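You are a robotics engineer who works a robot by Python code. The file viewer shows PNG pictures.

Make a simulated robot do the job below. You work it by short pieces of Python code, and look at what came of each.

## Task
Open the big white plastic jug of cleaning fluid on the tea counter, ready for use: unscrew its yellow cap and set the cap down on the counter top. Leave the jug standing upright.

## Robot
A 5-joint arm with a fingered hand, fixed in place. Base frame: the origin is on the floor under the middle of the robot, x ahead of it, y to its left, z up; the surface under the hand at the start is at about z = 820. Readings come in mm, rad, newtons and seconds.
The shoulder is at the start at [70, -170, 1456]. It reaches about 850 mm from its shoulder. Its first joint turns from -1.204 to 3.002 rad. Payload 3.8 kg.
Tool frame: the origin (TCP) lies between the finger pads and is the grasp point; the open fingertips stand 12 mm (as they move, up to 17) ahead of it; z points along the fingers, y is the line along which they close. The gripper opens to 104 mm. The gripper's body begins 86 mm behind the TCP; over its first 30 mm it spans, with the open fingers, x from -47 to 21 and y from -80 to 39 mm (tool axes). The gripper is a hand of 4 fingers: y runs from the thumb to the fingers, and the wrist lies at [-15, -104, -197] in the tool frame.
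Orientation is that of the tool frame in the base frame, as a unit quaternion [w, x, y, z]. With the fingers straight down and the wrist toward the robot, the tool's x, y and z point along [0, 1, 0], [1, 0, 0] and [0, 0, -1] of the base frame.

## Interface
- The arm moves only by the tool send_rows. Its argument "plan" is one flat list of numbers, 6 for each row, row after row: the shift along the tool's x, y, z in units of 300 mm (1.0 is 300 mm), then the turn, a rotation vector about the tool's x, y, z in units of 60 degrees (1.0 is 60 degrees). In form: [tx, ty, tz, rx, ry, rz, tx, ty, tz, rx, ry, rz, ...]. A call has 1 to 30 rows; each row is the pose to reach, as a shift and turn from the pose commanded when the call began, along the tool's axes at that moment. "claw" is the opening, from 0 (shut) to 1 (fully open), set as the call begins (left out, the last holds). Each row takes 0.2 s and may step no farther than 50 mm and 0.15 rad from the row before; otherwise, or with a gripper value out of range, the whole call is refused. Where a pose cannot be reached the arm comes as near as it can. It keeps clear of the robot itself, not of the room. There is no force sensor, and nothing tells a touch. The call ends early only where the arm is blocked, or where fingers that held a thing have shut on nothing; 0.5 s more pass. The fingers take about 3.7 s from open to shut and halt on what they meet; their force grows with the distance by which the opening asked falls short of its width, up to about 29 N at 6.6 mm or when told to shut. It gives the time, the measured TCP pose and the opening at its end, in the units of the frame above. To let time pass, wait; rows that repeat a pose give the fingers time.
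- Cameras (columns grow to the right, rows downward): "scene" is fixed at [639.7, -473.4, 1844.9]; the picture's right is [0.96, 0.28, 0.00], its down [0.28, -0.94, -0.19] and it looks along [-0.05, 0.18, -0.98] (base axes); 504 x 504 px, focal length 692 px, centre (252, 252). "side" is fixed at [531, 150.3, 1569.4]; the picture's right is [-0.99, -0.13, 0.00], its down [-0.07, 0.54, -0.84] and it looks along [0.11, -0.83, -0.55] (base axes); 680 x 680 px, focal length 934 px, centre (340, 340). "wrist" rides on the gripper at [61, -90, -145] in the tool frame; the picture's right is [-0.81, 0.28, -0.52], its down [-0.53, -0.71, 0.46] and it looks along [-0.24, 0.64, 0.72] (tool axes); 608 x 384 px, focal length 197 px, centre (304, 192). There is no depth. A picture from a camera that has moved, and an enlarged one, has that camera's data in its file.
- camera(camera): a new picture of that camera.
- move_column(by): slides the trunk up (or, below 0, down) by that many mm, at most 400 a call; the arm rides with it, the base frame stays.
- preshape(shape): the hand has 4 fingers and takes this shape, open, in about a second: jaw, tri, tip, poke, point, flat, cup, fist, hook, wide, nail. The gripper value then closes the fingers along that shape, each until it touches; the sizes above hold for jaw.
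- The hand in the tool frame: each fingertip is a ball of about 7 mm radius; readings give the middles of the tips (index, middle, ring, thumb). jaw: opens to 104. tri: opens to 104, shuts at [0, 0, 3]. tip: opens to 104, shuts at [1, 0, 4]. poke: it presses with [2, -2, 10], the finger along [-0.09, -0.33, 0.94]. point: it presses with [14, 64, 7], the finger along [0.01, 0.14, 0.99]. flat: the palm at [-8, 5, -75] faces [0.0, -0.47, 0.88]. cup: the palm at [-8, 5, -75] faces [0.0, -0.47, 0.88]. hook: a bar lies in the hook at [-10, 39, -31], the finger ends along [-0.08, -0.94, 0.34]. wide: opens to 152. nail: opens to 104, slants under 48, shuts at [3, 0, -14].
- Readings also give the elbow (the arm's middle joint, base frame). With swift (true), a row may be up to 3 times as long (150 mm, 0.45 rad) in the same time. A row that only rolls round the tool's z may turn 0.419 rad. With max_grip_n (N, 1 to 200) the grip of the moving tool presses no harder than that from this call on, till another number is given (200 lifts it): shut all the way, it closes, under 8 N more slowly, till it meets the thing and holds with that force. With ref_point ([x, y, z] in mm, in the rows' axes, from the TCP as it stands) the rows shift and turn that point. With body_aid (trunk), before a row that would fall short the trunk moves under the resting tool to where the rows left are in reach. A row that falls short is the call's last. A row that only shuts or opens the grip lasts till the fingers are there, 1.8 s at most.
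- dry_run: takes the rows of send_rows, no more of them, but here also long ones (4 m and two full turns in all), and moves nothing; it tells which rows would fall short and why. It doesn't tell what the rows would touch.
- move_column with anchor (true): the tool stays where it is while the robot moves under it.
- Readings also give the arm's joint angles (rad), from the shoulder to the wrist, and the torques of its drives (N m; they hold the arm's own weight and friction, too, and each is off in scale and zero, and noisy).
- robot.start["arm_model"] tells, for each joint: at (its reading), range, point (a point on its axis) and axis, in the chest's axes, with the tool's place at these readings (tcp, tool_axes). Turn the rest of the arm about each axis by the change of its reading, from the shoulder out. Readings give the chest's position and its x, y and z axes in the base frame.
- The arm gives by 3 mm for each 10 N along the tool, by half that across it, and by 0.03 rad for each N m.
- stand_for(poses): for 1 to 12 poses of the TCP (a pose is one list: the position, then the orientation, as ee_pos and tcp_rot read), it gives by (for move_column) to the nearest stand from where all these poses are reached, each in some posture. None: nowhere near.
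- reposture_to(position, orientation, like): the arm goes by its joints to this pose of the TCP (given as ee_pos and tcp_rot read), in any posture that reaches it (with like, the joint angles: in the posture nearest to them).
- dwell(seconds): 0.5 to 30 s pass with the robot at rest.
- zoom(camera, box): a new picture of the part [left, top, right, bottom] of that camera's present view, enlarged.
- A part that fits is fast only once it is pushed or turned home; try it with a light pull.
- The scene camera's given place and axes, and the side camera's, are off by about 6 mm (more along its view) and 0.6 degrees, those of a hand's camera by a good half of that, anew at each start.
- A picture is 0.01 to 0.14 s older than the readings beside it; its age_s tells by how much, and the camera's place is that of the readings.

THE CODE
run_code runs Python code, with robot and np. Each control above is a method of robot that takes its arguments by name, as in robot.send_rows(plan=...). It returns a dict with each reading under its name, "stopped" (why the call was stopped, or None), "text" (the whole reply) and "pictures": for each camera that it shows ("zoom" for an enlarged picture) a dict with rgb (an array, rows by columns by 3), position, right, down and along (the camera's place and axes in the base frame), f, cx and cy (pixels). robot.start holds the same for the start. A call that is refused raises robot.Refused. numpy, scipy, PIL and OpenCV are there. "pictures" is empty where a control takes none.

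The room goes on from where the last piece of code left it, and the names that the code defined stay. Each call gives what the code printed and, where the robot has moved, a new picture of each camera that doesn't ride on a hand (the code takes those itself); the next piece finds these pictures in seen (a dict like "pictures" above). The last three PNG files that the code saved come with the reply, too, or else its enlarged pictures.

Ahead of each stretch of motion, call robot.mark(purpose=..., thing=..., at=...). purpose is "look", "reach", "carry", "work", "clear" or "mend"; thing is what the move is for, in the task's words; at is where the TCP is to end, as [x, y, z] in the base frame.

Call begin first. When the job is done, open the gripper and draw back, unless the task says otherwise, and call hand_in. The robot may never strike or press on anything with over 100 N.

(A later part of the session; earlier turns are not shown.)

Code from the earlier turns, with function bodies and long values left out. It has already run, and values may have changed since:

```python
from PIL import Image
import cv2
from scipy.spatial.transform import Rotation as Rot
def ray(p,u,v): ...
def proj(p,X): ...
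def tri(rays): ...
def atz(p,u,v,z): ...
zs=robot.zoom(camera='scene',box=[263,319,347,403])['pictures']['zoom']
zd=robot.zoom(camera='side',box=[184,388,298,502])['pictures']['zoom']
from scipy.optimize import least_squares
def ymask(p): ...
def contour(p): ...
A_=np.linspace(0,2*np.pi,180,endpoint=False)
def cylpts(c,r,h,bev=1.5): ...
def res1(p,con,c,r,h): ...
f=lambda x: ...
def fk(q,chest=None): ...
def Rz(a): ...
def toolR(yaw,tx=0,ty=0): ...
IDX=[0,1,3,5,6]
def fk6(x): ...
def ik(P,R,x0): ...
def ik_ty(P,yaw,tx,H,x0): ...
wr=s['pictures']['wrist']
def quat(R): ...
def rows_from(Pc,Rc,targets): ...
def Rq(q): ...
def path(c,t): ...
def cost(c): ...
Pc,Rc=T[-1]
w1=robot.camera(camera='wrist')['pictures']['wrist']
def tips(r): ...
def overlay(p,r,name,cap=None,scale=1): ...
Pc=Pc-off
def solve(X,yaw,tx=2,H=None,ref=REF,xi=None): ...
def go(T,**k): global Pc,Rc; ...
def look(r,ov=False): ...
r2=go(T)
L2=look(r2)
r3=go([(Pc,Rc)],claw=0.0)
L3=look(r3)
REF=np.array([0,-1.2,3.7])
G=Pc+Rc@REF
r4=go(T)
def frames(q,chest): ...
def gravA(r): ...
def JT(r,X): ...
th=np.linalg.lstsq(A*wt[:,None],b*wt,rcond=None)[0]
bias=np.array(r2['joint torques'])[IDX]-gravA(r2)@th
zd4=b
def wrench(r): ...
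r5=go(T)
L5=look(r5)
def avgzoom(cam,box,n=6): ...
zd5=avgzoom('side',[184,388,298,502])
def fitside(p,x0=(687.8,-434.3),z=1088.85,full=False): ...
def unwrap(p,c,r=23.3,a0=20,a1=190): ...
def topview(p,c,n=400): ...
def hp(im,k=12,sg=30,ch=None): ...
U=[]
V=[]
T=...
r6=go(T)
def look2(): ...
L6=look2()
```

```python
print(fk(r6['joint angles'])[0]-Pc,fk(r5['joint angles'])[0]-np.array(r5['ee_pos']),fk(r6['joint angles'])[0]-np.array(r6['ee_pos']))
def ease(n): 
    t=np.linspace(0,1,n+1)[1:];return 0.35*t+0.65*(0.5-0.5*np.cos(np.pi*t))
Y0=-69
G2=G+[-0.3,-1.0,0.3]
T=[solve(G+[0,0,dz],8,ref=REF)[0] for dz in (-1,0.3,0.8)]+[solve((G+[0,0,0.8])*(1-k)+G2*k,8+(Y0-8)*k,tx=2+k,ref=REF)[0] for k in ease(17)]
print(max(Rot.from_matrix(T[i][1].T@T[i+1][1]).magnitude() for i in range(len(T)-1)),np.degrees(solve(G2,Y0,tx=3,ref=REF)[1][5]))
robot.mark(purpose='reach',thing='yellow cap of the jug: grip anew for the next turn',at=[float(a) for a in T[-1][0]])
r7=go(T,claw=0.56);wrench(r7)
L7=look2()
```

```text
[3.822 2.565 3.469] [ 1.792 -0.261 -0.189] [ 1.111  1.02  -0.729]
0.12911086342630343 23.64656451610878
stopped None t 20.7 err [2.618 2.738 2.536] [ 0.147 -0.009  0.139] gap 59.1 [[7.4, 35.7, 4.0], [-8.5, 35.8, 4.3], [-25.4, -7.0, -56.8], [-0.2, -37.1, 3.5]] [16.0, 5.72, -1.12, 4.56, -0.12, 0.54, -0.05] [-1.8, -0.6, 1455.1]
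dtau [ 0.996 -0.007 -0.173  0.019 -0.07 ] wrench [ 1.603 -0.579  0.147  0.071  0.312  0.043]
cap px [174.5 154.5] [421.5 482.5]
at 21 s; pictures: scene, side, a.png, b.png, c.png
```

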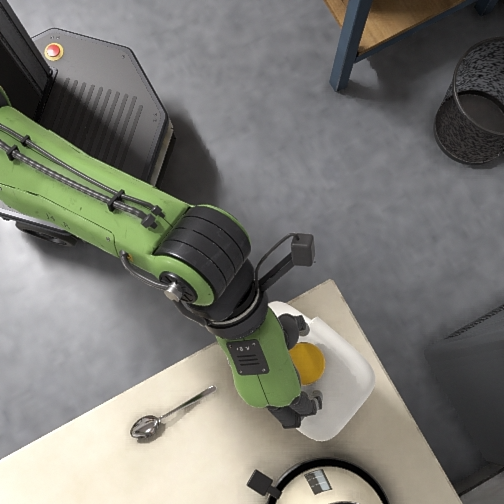

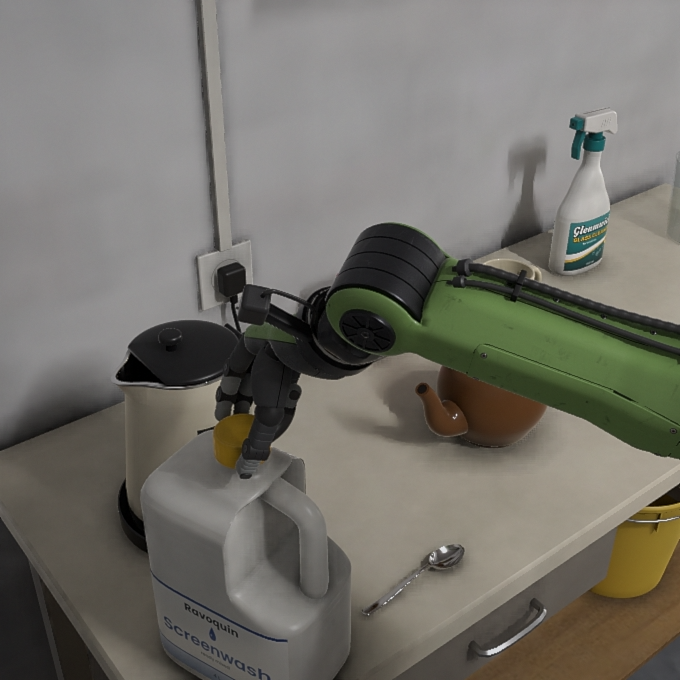

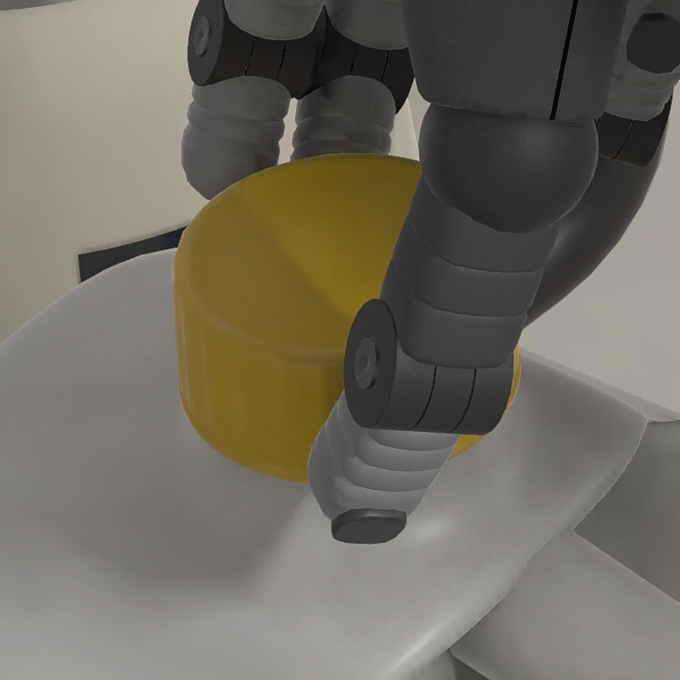

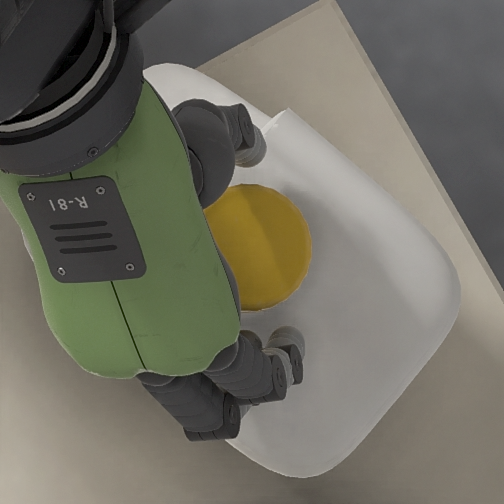

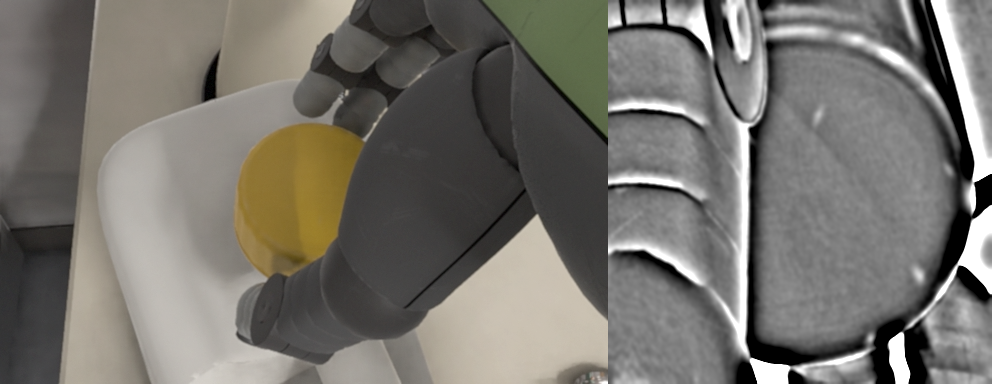

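```python
def gripcentre(r):
    t=tips(r)[[0,1,3]]
    rr=least_squares(lambda x:np.linalg.norm(t[:,:2]-x[:2],axis=1)-x[2]+[0,0,0.5],[686,-433,28]);return rr.x,t[:,2]
for r in (r3,r4,r5,r6): print(gripcentre(r))
def fitedge(p,x0,z,fitz=False):
    con=contour(p)[::4]
    def f(x):
        c=np.array([x[0],x[1],x[2] if fitz else z])
        hull=cv2.convexHull(proj(p,cylpts(c,23.45,22.0)).astype(np.float32))
        return np.array([cv2.pointPolygonTest(hull,(float(u),float(v)),True)-0.5 for u,v in con])*np.linalg.norm(c-p['position'])/p['f']
    x=np.array([*x0,z][:3 if fitz else 2],float)
    for fs in (1.5,0.5,0.2):
        x=least_squares(f,x,loss='cauchy',f_scale=fs,diff_step=1e-4).x
    return x
print('scene',fitedge(zs,(687,-435),1088.85),fitedge(L7[1],(687,-435),1089.2))
print('side',fitedge(zd,(687,-435),1088.85),fitedge(L7[0],(687,-436),1089.2))
print('wrist',fitedge(L2[2],(687,-435),1088.85),fitedge(L3[2],(687,-435),1088.85),fitedge(L5[2],(687,-435),1088.85),fitedge(L6[2],(687,-435),1089.2),fitedge(L7[2],(687,-435),1089.2))
print(np.array(r7['ee_pos'])+Rq(r7['tcp_rot'])@REF,tips(r7))
```

```text
(array([ 685.679, -432.189,   27.706]), array([1082.239, 1076.206, 1082.389]))
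(array([ 684.751, -432.909,   28.409]), array([1079.148, 1078.298, 1081.622]))
(array([ 684.691, -433.929,   26.801]), array([1078.091, 1078.617, 1081.056]))
(array([ 686.734, -435.02 ,   27.895]), array([1075.784, 1084.859, 1084.023]))
scene [ 688.197 -435.352] [ 686.821 -437.798]
side [ 687.721 -434.395] [ 687.091 -436.891]
wrist [ 688.503 -433.364] [ 688.635 -433.506] [ 689.47  -435.081] [ 692.093 -432.042] [ 689.072 -437.246]
[ 688.689 -430.373 1082.483] [[ 708.463 -462.388 1083.162]
 [ 694.902 -467.349 1076.499]
 [ 643.112 -444.438 1127.914]
 [ 675.516 -397.04  1084.548]]
at 21 s; pictures: none, as the robot has not moved
```

```python
overlay(L7[0],r7,'a');overlay(L7[1],r7,'b',None,2);overlay(L2[1],r2,'c',None,2)
print(fk(r7['joint angles'])[0]-np.array(r7['ee_pos']),fk(r2['joint angles'])[0]-np.array(r2['ee_pos']),r7['chest axes'])
print(robot.dry_run(plan=[0,0,0,0,0,0])['text'])
```

```text
a 235.3 161.5
a 338.9 184.6
a 365.4 473.7
b 284.7 331.3
b 243.8 333.6
b 246.6 132.6
c 288.4 341.0
c 243.1 347.6
c 230.5 129.2
[-0.137 -1.172 -0.263] [0.132 0.567 0.763] [[1.0, 0.0, 0.0001], [0.0, 1.0, 0.0002], [-0.0001, -0.0002, 1.0]]
every row is in reach
fingertips at the last pose, as now bent (base frame): [[706.0, -465.0, 1082.0], [693.0, -471.0, 1075.0], [641.0, -447.0, 1125.0], [672.0, -399.0, 1083.0]]
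at 21 s; pictures: scene, side, a.png, b.png, c.png
```

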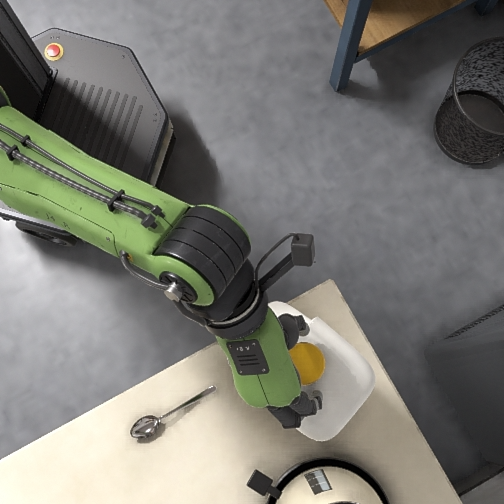

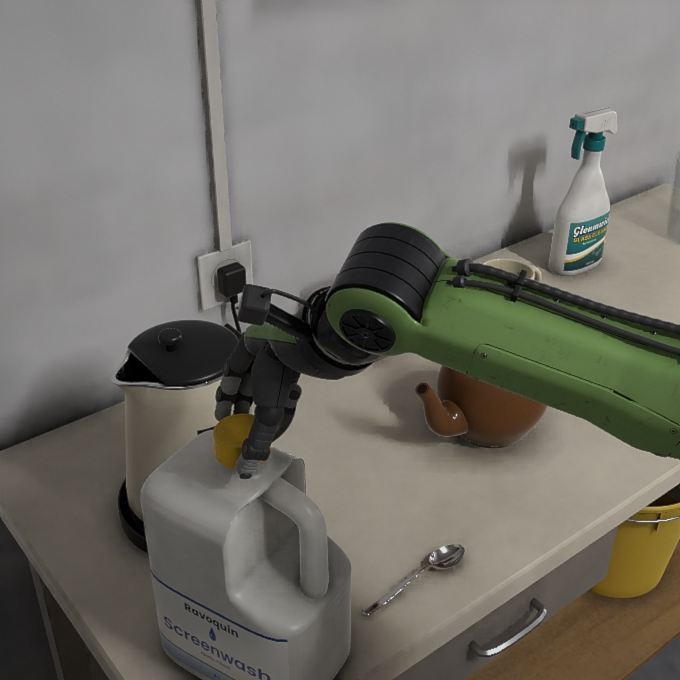

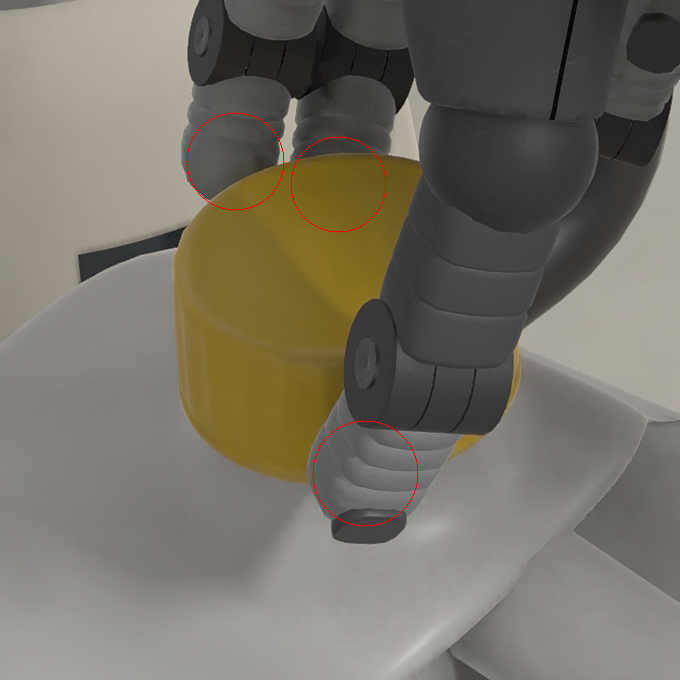

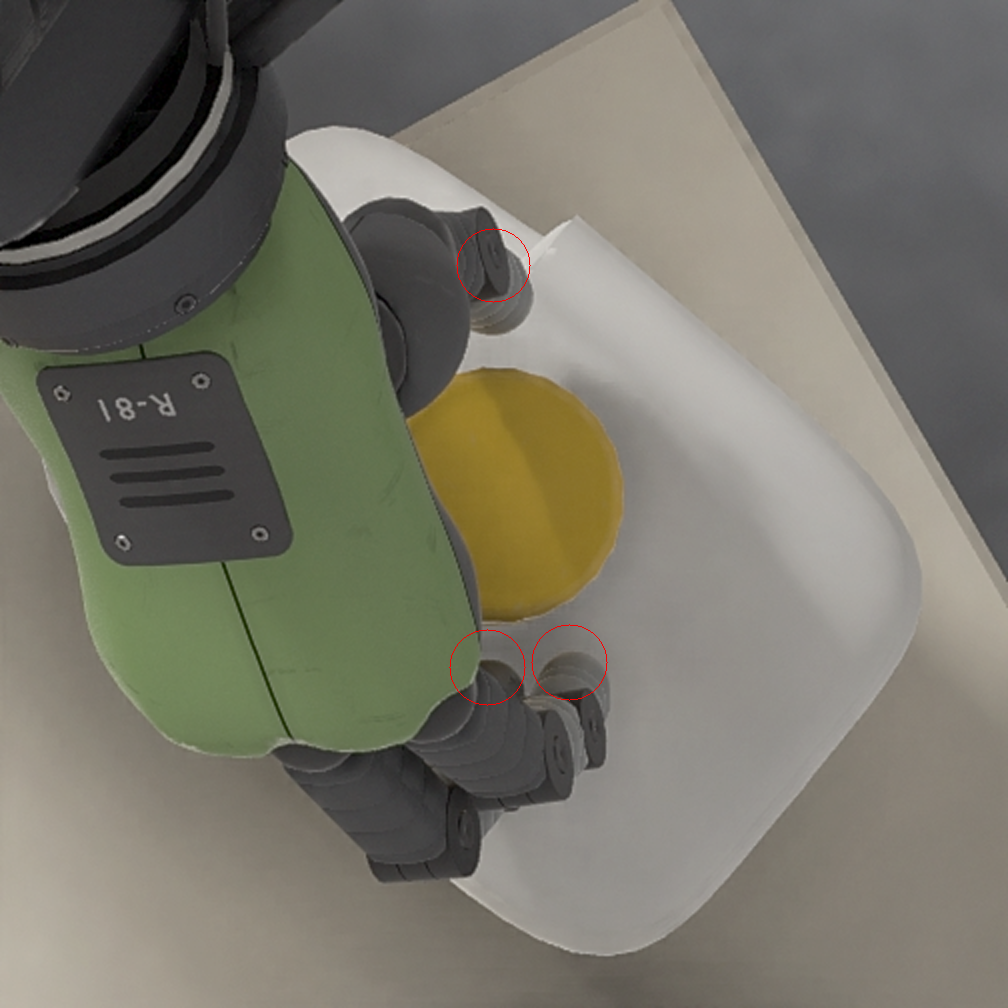

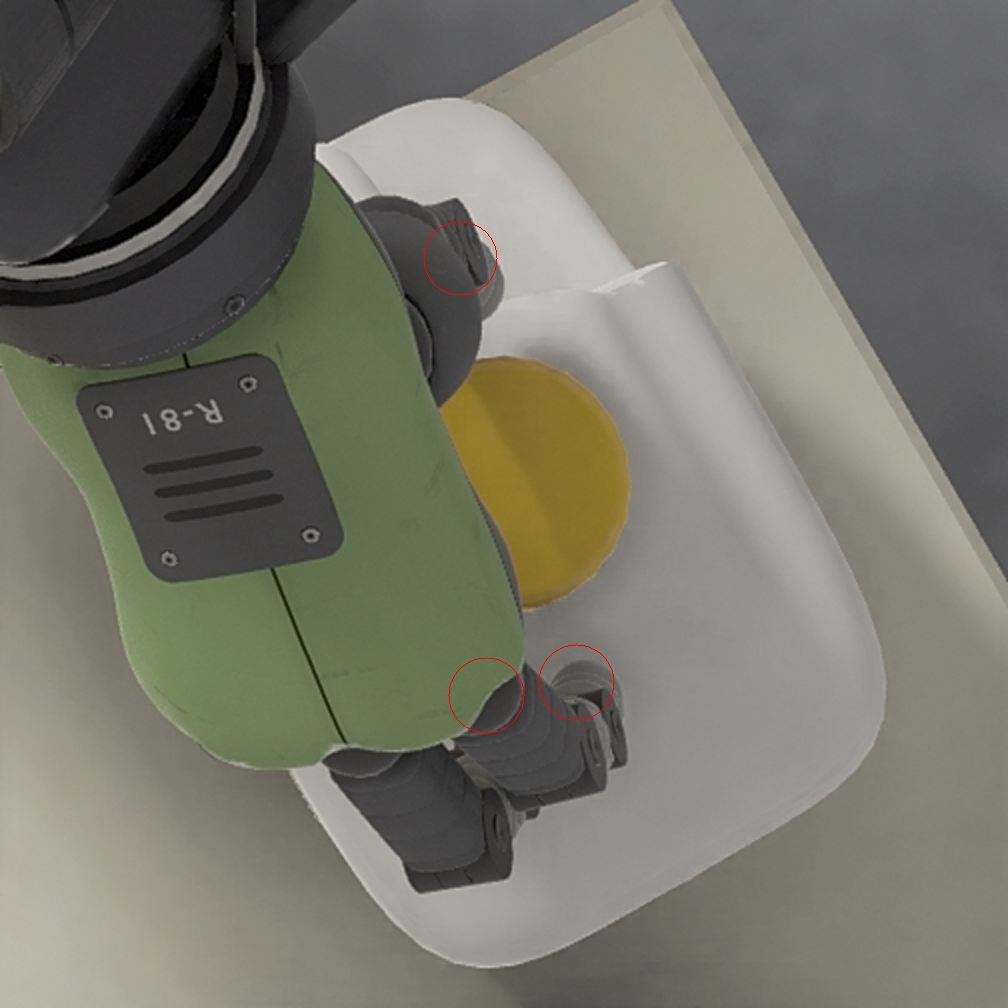

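```python
Pc=Pc+[2.3,1.2,1.5]
G=np.array([685.2,-433.7,1080.0])
X0=Pc+Rc@REF
T=[solve(X0*(1-k)+G*k,Y0,tx=3,ref=REF)[0] for k in (0.5,0.85,0.97,1)]
robot.mark(purpose='reach',thing='yellow cap of the jug: grip anew for the next turn',at=[float(a) for a in T[-1][0]])
r8=go(T,claw=0.0,max_grip_n=14);print(gripcentre(r8))
Y1=10
def stroke(G,rise,y0=Y0,y1=Y1,n=16):
    T=[solve(G+[0,0,rise*k],y0+(y1-y0)*k,tx=3-2*k,ref=REF)[0] for k in ease(n)]
    robot.mark(purpose='work',thing='yellow cap of the jug: unscrew',at=[float(a) for a in T[-1][0]])
    r=go(T);wrench(r);print(gripcentre(r));return r
if r8['finger_gap']<46:
    r9=stroke(G,1.0)
L9=look2()
```

```text
stopped None t 22.6 err [ 0.981  0.912 -0.927] [-0.215 -0.171 -0.065] gap 39.4 [[9.2, 25.9, 4.2], [-9.3, 27.6, 4.4], [-25.0, -6.4, -63.0], [-0.2, -28.4, 2.0]] [13.36, 7.96, -1.08, 3.1, -0.12, -0.17, -0.13] [1.4, 1.1, 1455.2]
(array([ 684.666, -434.267,   28.442]), array([1080.982, 1073.345, 1081.845]))
stopped None t 26.1 err [-1.36  -0.635 -1.09 ] [ 0.376 -0.515 -0.351] gap 39.2 [[9.2, 26.8, 3.5], [-8.2, 26.9, 5.4], [-25.5, -3.9, -65.5], [-0.7, -28.1, 3.8]] [13.98, 5.85, -1.1, 4.73, -0.13, -0.06, -0.2] [0.1, -0.8, 1454.9]
dtau [-1.191  0.787 -0.23  -0.762 -0.232] wrench [-5.526  0.414  1.501 -0.023 -0.002  0.268]
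(array([ 684.745, -434.477,   28.25 ]), array([1074.533, 1083.02 , 1080.41 ]))
cap px [197.5 233.5] [517.5 480.5]
at 26 s; pictures: scene, side, a.png, b.png, c.png
```

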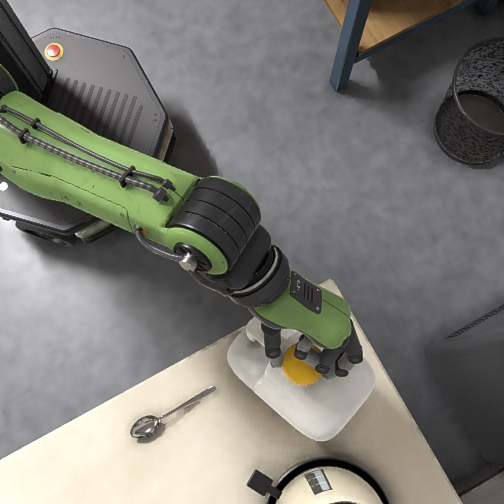

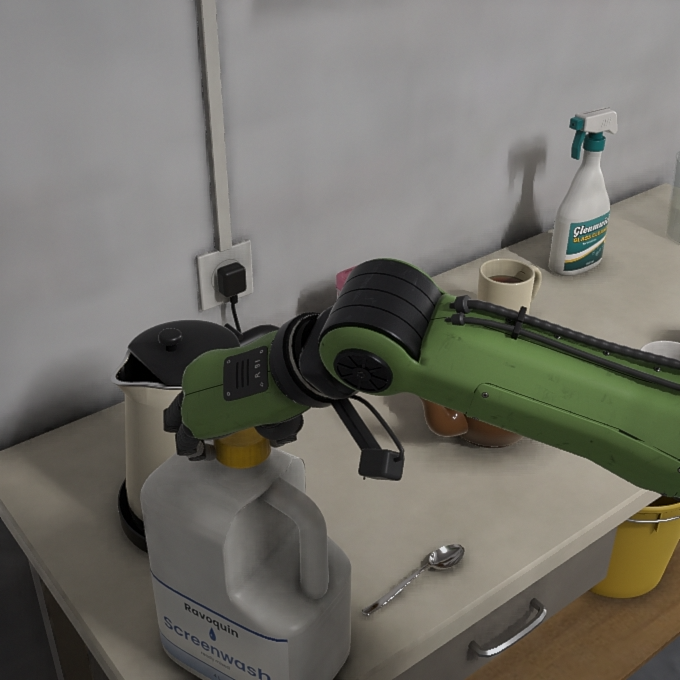

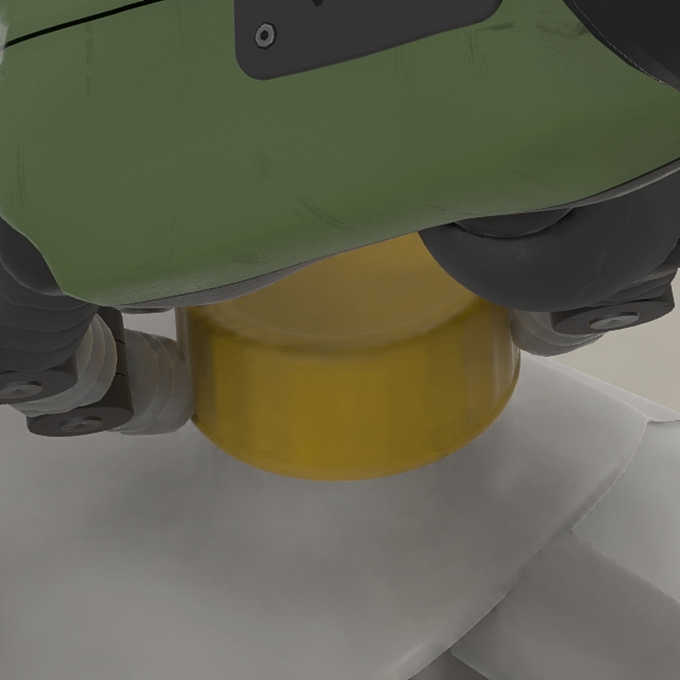

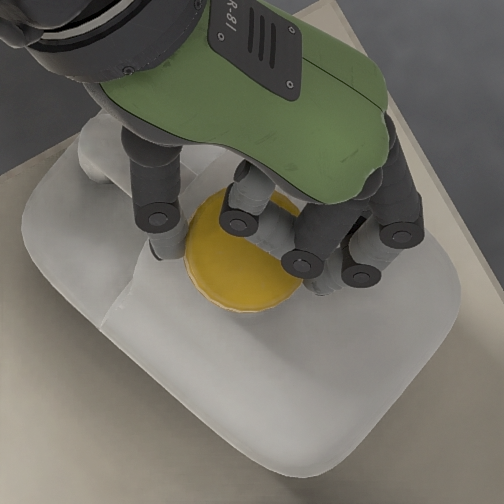

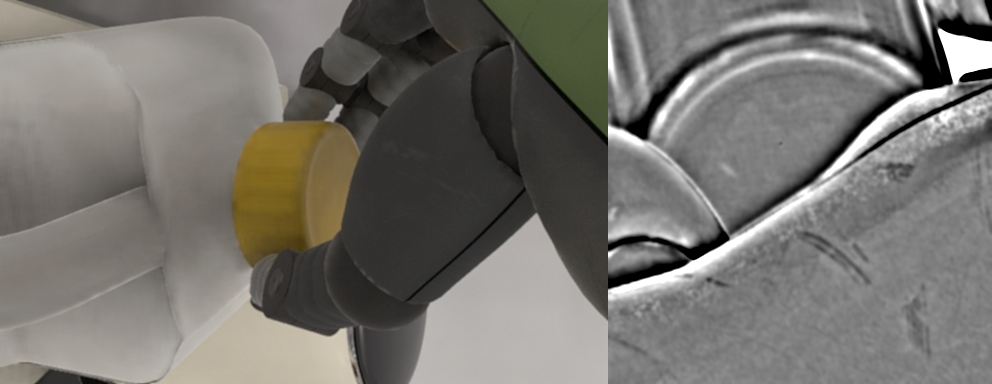

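```python
def back(Gn,y1=Y1,y0=Y0,n=16):
    X=Pc+Rc@REF
    T=[solve(X,y1,tx=1,ref=REF)[0],solve(X,y1-0.3,tx=1,ref=REF)[0]]+[solve(X*(1-k)+Gn*k,y1-0.3+(y0-y1+0.3)*k,tx=1+2*k,ref=REF)[0] for k in ease(n)]
    robot.mark(purpose='reach',thing='yellow cap of the jug: grip anew for the next turn',at=[float(a) for a in T[-1][0]])
    r=go(T,claw=0.56);wrench(r);return r
G=np.array([685.3,-433.9,1080.7])
r10=back(G)
L10=look2()
print('side',fitedge(L10[0],(687,-436),1089.9),'scene',fitedge(L10[1],(687,-437),1089.9))
print(fk(r10['joint angles'])[0]-Pc,tips(r10));print(robot.dry_run(plan=[0,0,0,0,0,0])['text'])
overlay(L10[1],r10,'b',None,2)
```

```text
stopped None t 31.0 err [-1.822 -0.889 -2.129] [-0.134  0.047 -0.051] gap 58.3 [[9.0, 35.0, 4.2], [-7.9, 36.2, 4.0], [-25.2, -7.4, -55.8], [0.4, -36.6, 2.6]] [15.66, 5.69, -1.09, 4.51, -0.1, 0.48, -0.04] [-0.1, -0.9, 1454.9]
dtau [ 0.812 -0.175 -0.201 -0.036 -0.06 ] wrench [ 1.341 -0.262  0.061  0.066  0.294  0.021]
cap px [174.5 149.5] [460.5 480.5]
side [ 687.103 -437.162] scene [ 686.68  -437.544]
[-1.611 -1.127 -0.466] [[ 704.361 -465.683 1079.835]
 [ 690.101 -472.073 1073.284]
 [ 638.48  -447.804 1123.509]
 [ 670.797 -401.858 1081.52 ]]
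every row is in reach
fingertips at the last pose, as now bent (base frame): [[704.0, -467.0, 1081.0], [689.0, -473.0, 1074.0], [638.0, -449.0, 1125.0], [670.0, -402.0, 1082.0]]
b 270.6 336.7
b 227.2 342.2
b 230.2 142.1
at 31 s; pictures: scene, side, a.png, c.png, b.png
```

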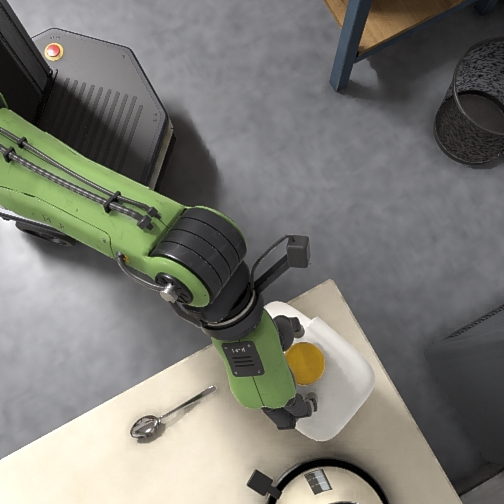

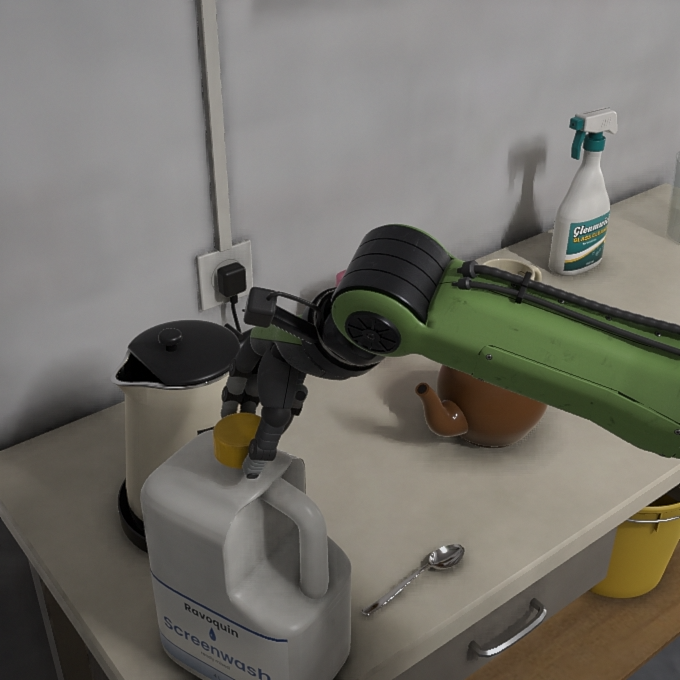

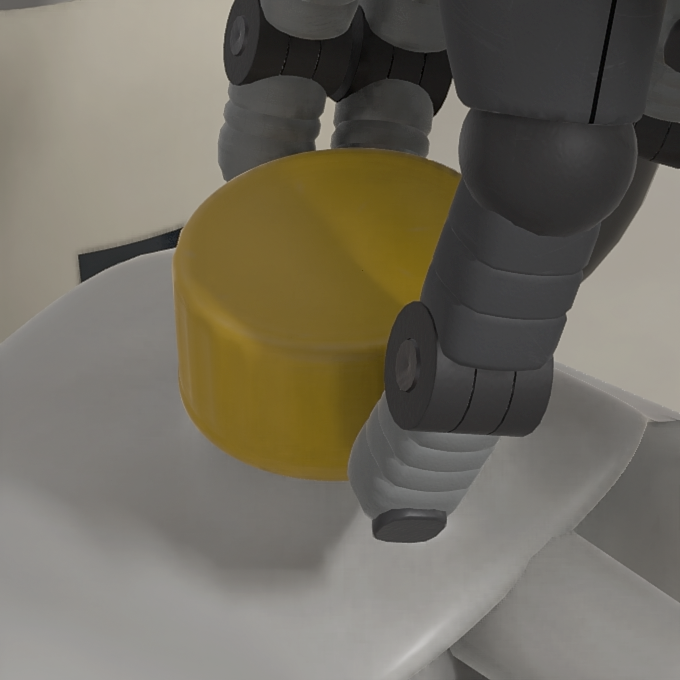

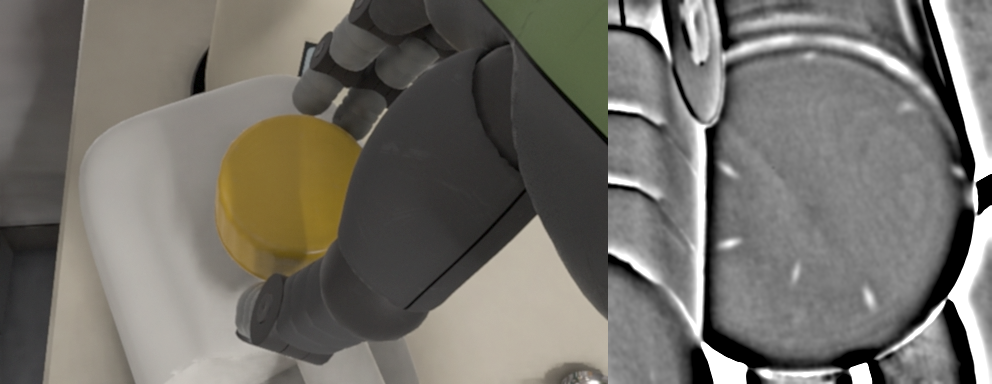

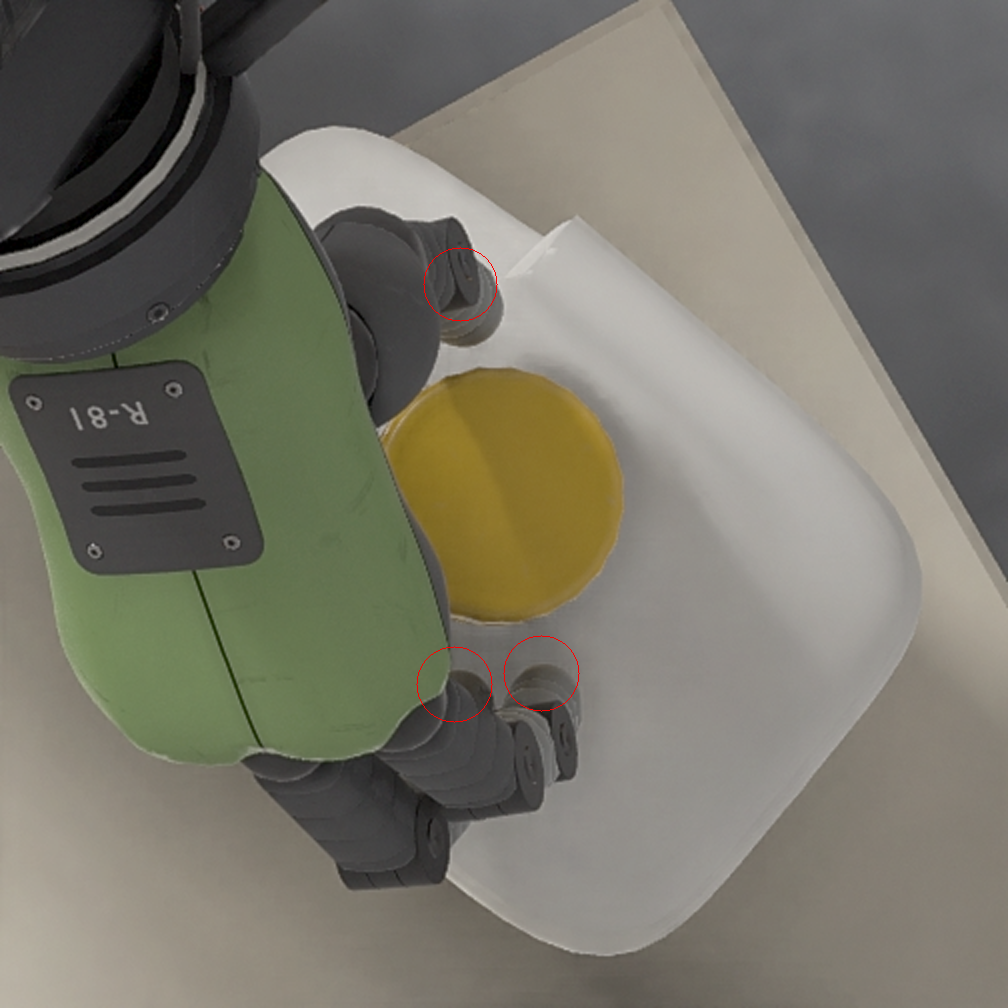

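```python
Pc=Pc-[2.3,1.2,1.5]
G=np.array([684.6,-433.6,1080.2])
def grip(G,y0=Y0):
    X0=Pc+Rc@REF
    T=[solve(X0*(1-k)+G*k,y0,tx=3,ref=REF)[0] for k in (0.5,0.85,0.97,1)] if np.linalg.norm(X0-G)>0.3 else [(Pc,Rc)]
    r=go(T,claw=0.0,max_grip_n=14);print(gripcentre(r));assert r['finger_gap']<46;return r
r11=grip(G)
r12=stroke(G,1.2)
L12=look2()
```

```text
stopped None t 32.3 err [-1.324 -0.49   0.47 ] [-0.121  0.015 -0.053] gap 41.0 [[9.1, 27.3, 3.7], [-8.7, 26.2, 3.9], [-25.0, -6.6, -57.6], [0.4, -28.5, 2.7]] [14.97, 6.21, -1.05, 5.24, -0.09, 0.52, 0.04] [-0.1, -0.5, 1454.8]
(array([ 686.017, -433.786,   28.53 ]), array([1082.822, 1075.665, 1083.119]))
stopped None t 36.0 err [0.34  0.464 0.711] [ 0.088 -0.    -0.004] gap 38.5 [[9.3, 25.6, 3.2], [-8.4, 25.9, 4.5], [-25.1, -5.2, -65.2], [-0.6, -28.8, 2.6]] [14.14, 2.59, -1.06, 4.97, -0.12, 0.23, 0.07] [0.1, -0.4, 1454.8]
dtau [-1.102 -2.425  0.008 -0.469  0.038] wrench [-3.023  4.242  0.157 -0.017 -0.056  0.183]
(array([ 684.991, -433.667,   28.041]), array([1076.659, 1085.865, 1083.826]))
cap px [187.5 223.5] [518.5 475.5]
at 36 s; pictures: scene, side, a.png, b.png, c.png
```

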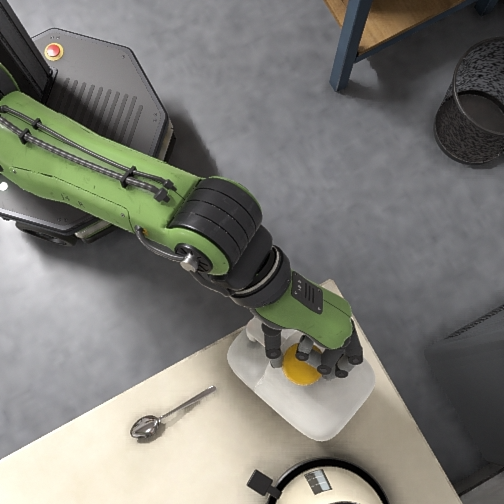

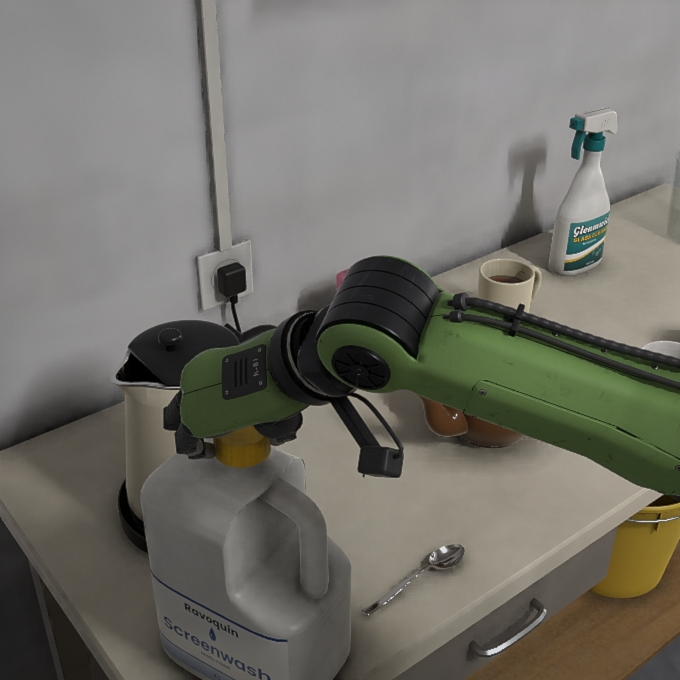

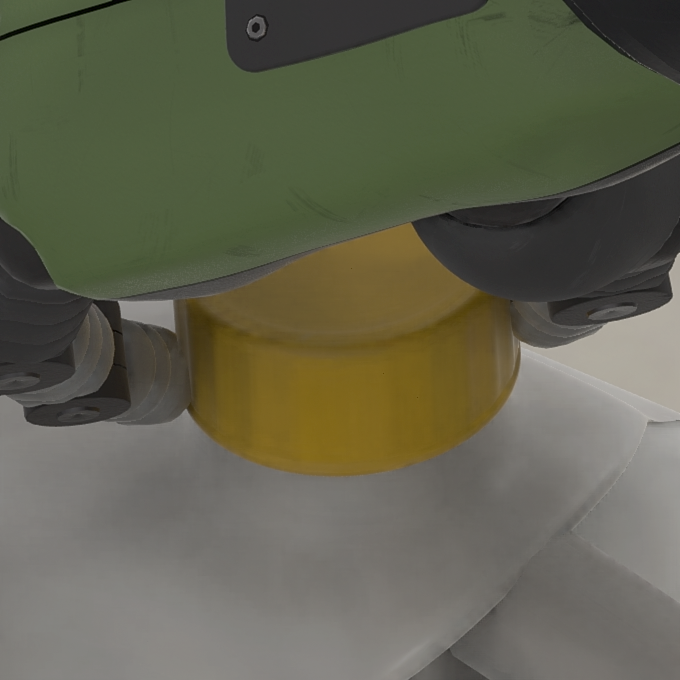

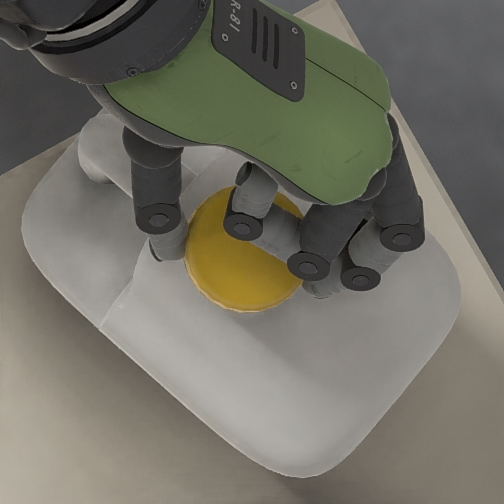

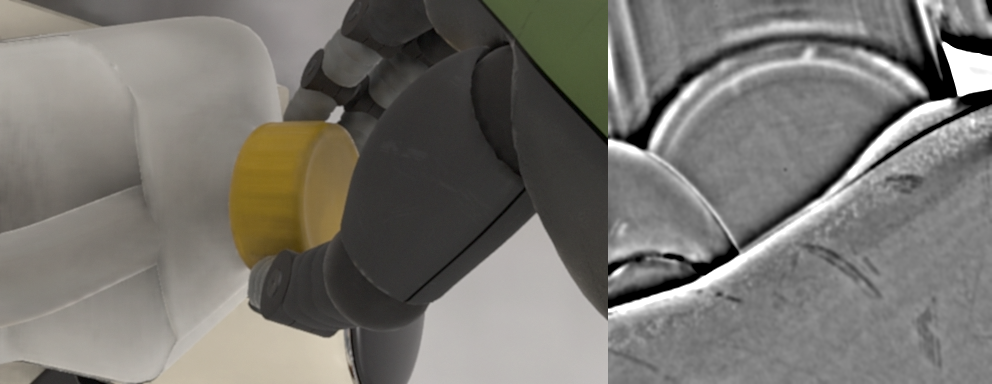

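```python
G=np.array([684.9,-433.9,1080.8])
r13=back(G)
L13=look2()
r14=grip(G)
r15=stroke(G,1.4)
L15=look2()
```

```text
stopped None t 40.9 err [-1.026  0.51   0.67 ] [-0.126 -0.041  0.076] gap 57.9 [[8.4, 35.9, 4.0], [-8.7, 36.5, 3.8], [-25.0, -7.5, -55.6], [-0.1, -36.9, 3.2]] [15.7, 5.98, -1.11, 4.55, -0.08, 0.47, -0.05] [0.1, 0.3, 1457.3]
dtau [ 0.811  0.148 -0.163 -0.046 -0.07 ] wrench [ 0.924 -0.555  0.327  0.062  0.272  0.032]
cap px [172.5 143.5] [450.5 475.5]
stopped None t 42.6 err [-1.026  0.21   0.27 ] [-0.111 -0.012 -0.054] gap 39.6 [[9.2, 25.7, 3.7], [-8.0, 24.9, 3.9], [-25.3, -7.0, -61.6], [-0.5, -30.2, 2.8]] [15.62, 6.28, -1.04, 4.49, -0.12, 0.4, 0.01] [0.2, 0.2, 1457.2]
(array([ 685.952, -431.839,   28.646]), array([1083.342, 1076.407, 1083.158]))
stopped None t 46.3 err [0.641 0.462 3.813] [-0.128 -0.069  0.099] gap 38.7 [[9.2, 25.7, 3.7], [-9.7, 26.1, 4.5], [-24.5, -5.0, -64.4], [0.6, -29.5, 3.4]] [12.79, 3.42, -1.1, 3.71, -0.11, 0.05, 0.03] [-0.7, 0.6, 1454.8]
dtau [-2.446 -1.611 -1.248 -0.653 -0.003] wrench [-1.703  1.778 -2.893 -0.013 -0.011  0.162]
(array([ 685.48 , -434.911,   28.552]), array([1080.197, 1090.577, 1086.381]))
cap px [185.5 205.5] [516.5 472.5]
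at 46 s; pictures: scene, side, a.png, b.png, c.png
```

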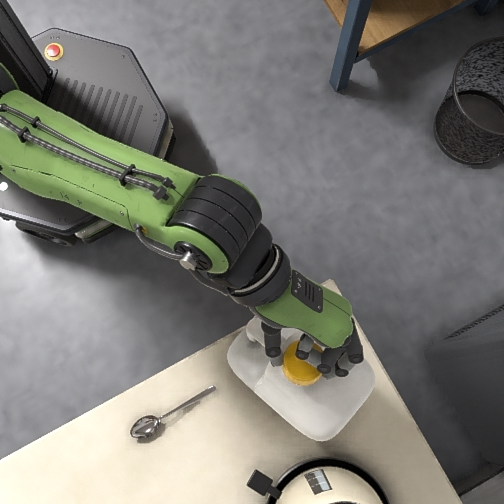

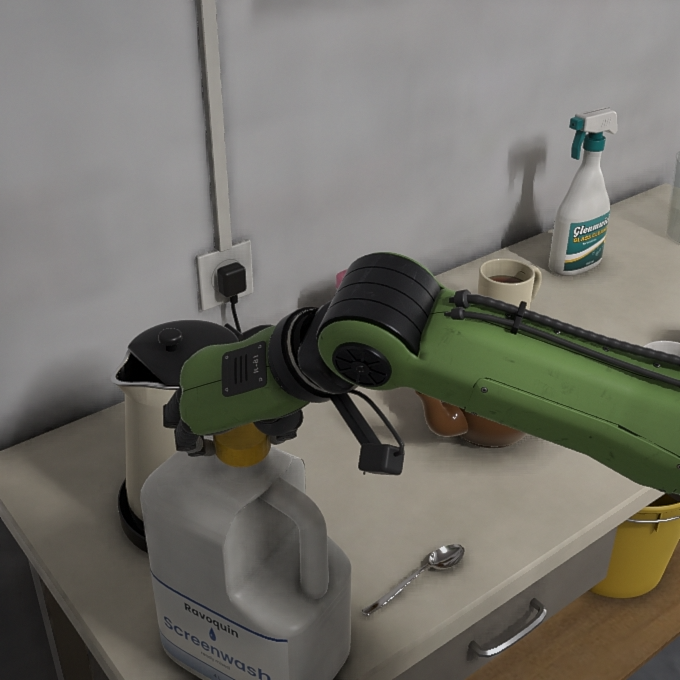

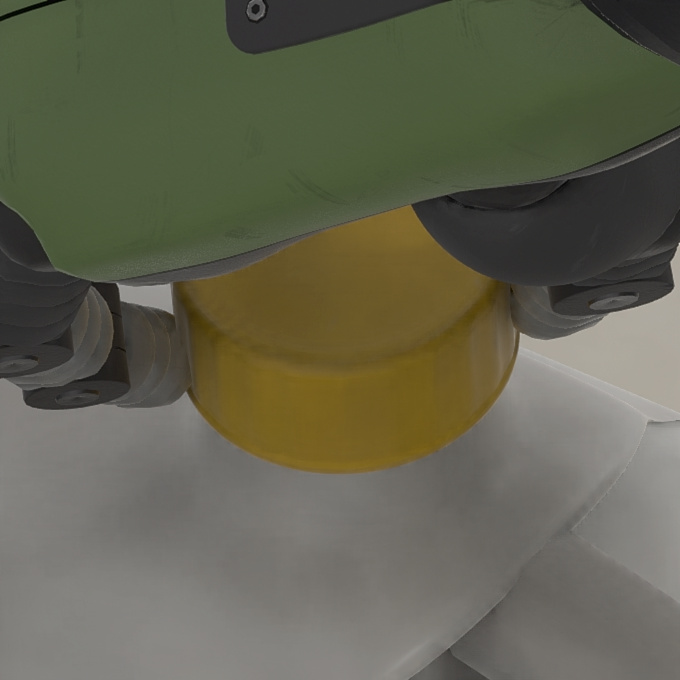

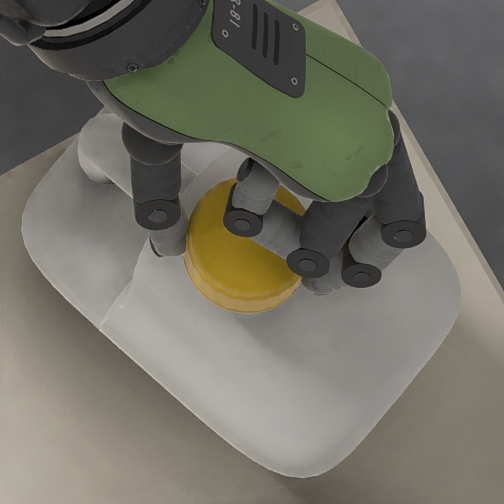

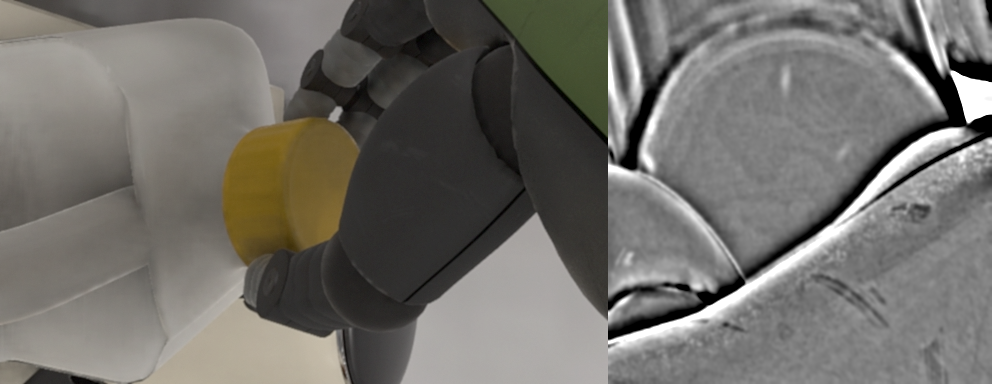

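```python
X=Pc+Rc@REF
T=[solve(X+[0,0.04*dz,dz],Y1,tx=1,ref=REF)[0] for dz in (1.5,4,7,11,16,22,29,35,39,40)]
robot.mark(purpose='carry',thing='yellow cap: lift it off the jug',at=[float(a) for a in T[-1][0]])
r16=go(T);wrench(r16)
a=robot.zoom(camera='side',box=[150,350,330,530])['pictures']['zoom']
b=robot.zoom(camera='scene',box=[220,280,390,450])['pictures']['zoom']
c=robot.zoom(camera='wrist',box=[185,165,375,285])['pictures']['zoom']
for n,p in zip('abc',(a,b,c)): Image.fromarray((255*(p['rgb']/255.)**0.75).astype(np.uint8)).save(n+'.png')
L16=(a,b,c)
```

```text
stopped None t 48.6 err [-1.351 -0.284  1.347] [ 0.004  0.151 -0.299] gap 38.6 [[9.2, 25.7, 3.7], [-8.2, 25.1, 3.4], [-24.5, -5.0, -64.4], [0.1, -29.8, 3.2]] [15.25, 4.58, -1.1, 5.17, -0.12, 0.54, 0.07] [0.8, 0.6, 1455.7]
dtau [-0.076 -0.377  0.319 -0.165  0.037] wrench [-1.527  1.244  0.945 -0.012 -0.072  0.029]
at 49 s; pictures: scene, side, a.png, b.png, c.png
```

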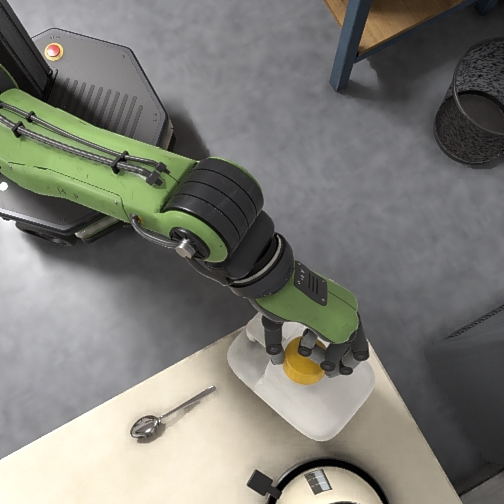

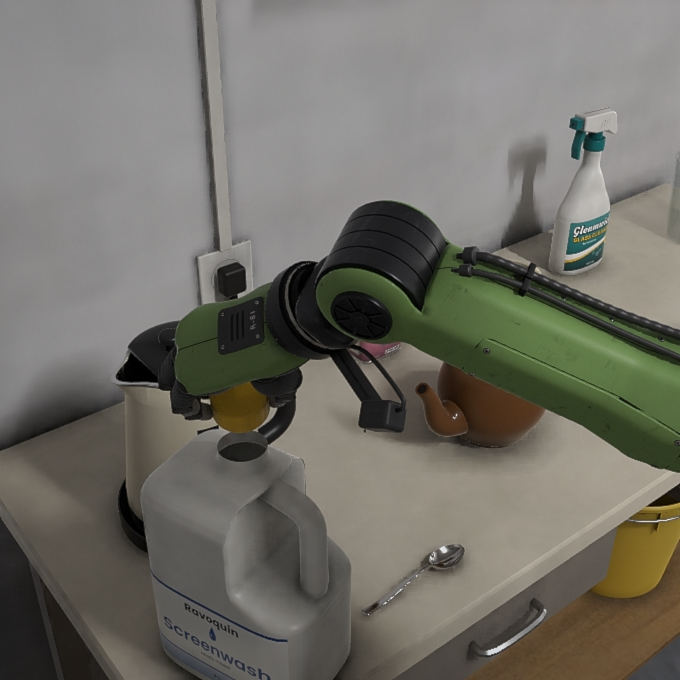

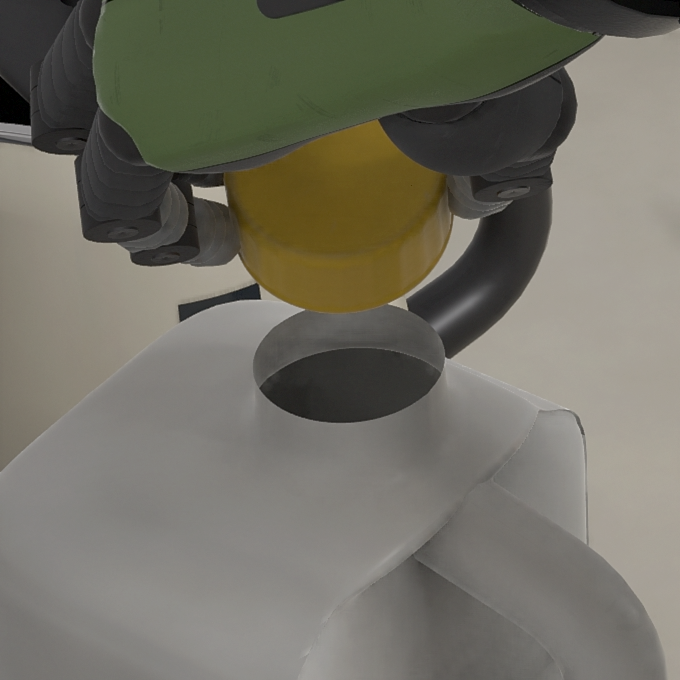

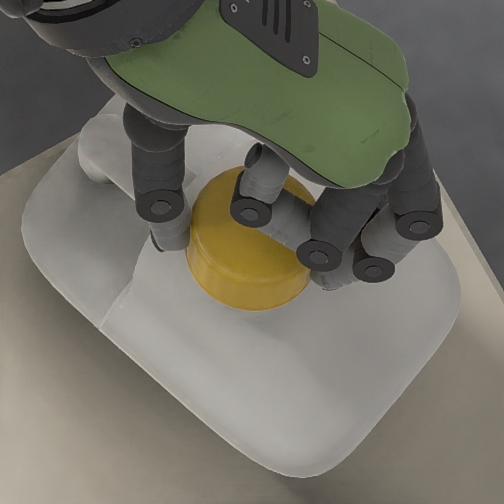

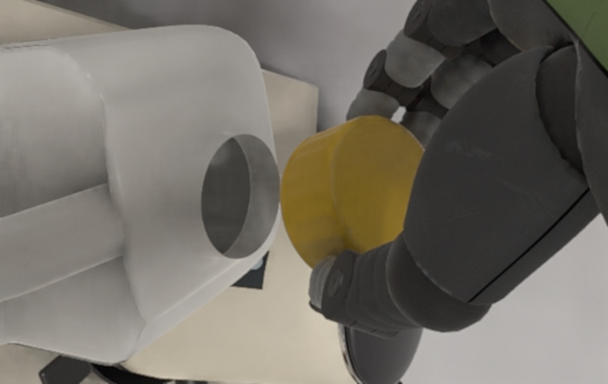

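```python
def tiltpts(c,a,b,r=23.4,h=22.0):
    R=Rot.from_rotvec([a,b,0]).as_matrix()
    return (cylpts(np.array([0,0,h/2]),r,h))@R.T+c,R
def allcon(p):
    cs,_=cv2.findContours(ymask(p),cv2.RETR_EXTERNAL,cv2.CHAIN_APPROX_NONE)
    return np.vstack([c[:,0,:] for c in cs if cv2.contourArea(c)>80]).astype(float)[::3]+0.5
cons=[allcon(p) for p in L16]
X=np.array(r16['ee_pos'])+Rq(r16['tcp_rot'])@REF
def f(x):
    out=[]
    for i,(p,con) in enumerate(zip(L16,cons)):
        c=X+x[:3]+x[5+3*i:8+3*i]
        hull=cv2.convexHull(proj(p,tiltpts(c,x[3]/20,x[4]/20)[0]).astype(np.float32))
        out.append(np.array([cv2.pointPolygonTest(hull,(float(u),float(v)),True)-0.5 for u,v in con])*np.linalg.norm(c-p['position'])/p['f'])
    return np.r_[np.concatenate(out),x[5:]*0.15]
def jac(x):
    f0=f(x);return np.stack([(f(x+0.02*e)-f0)/0.02 for e in np.eye(len(x))],1)
x=np.zeros(14);x[:3]=[2,-2,-2];x[3]=-0.35*20
for fs in (1.0,0.4,0.2): x=least_squares(f,x,jac,loss='cauchy',f_scale=fs,max_nfev=40).x
print(x,np.degrees(x[3:5]/20))
Rcap=tiltpts(X,x[3]/20,x[4]/20)[1];Rm=Rq(r16['tcp_rot'])
ncap=Rm.T@Rcap[:,2];print('cap axis in tool',ncap)
for i in range(3): print('centre in tool',Rm.T@(X+x[:3]+x[5+3*i:8+3*i]-r16['ee_pos']),X+x[:3]+x[5+3*i:8+3*i])
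ims=[]
for i,p in enumerate(L16):
    im=(255*(p['rgb']/255.)**0.75).astype(np.uint8)
    for u,v in proj(p,tiltpts(X+x[:3]+x[5+3*i:8+3*i],x[3]/20,x[4]/20)[0])[::3]: cv2.circle(im,(int(u),int(v)),1,(0,0,255),-1)
    ims.append(im[:384,130:480])
Image.fromarray(np.hstack(ims)).save('a.png')
# plan view of the counter from the fixed cameras
def planview(p,z=820):
    gx=np.arange(300,950,1.);gy=np.arange(-250,-950,-1.)
    Xg=np.stack([gx[None]+0*gy[:,None],gy[:,None]+0*gx[None],np.full((len(gy),len(gx)),z)],-1)
    uv=(proj(p,Xg)-0.5).astype(np.float32);im=cv2.remap(p['rgb'],uv[...,0],uv[...,1],cv2.INTER_LINEAR)
    for xx in range(300,950,100): cv2.line(im,(xx-300,0),(xx-300,700),(255,0,0),1);cv2.putText(im,str(xx),(xx-298,12),0,0.4,(255,255,0))
    for yy in range(-300,-950,-100): cv2.line(im,(0,-250-yy),(650,-250-yy),(255,0,0),1);cv2.putText(im,str(yy),(2,-252-yy),0,0.4,(255,255,0))
    return im
Image.fromarray(np.hstack([planview(seen['scene']),planview(seen['side'])])).save('b.png')
Image.fromarray(np.hstack([planview(wr),planview(w1)])).save('c.png')
```

```text
[ 17.588  -5.497 -72.305   0.865  -0.602   6.517 -77.46   -0.036 -17.284   0.954 102.561  -0.124  -0.879  54.756] [ 2.478 -1.725]
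cap axis in tool [-0.623 -0.057 -0.78 ]
centre in tool [-26.161  10.029 112.721] [ 707.635 -515.537 1051.208]
centre in tool [-21.615  -2.272 -17.929] [ 683.834 -437.122 1153.805]
centre in tool [ 2.814 15.288 23.035] [ 700.993 -438.956 1106.   ]
at 49 s; pictures: a.png, b.png, c.png
```

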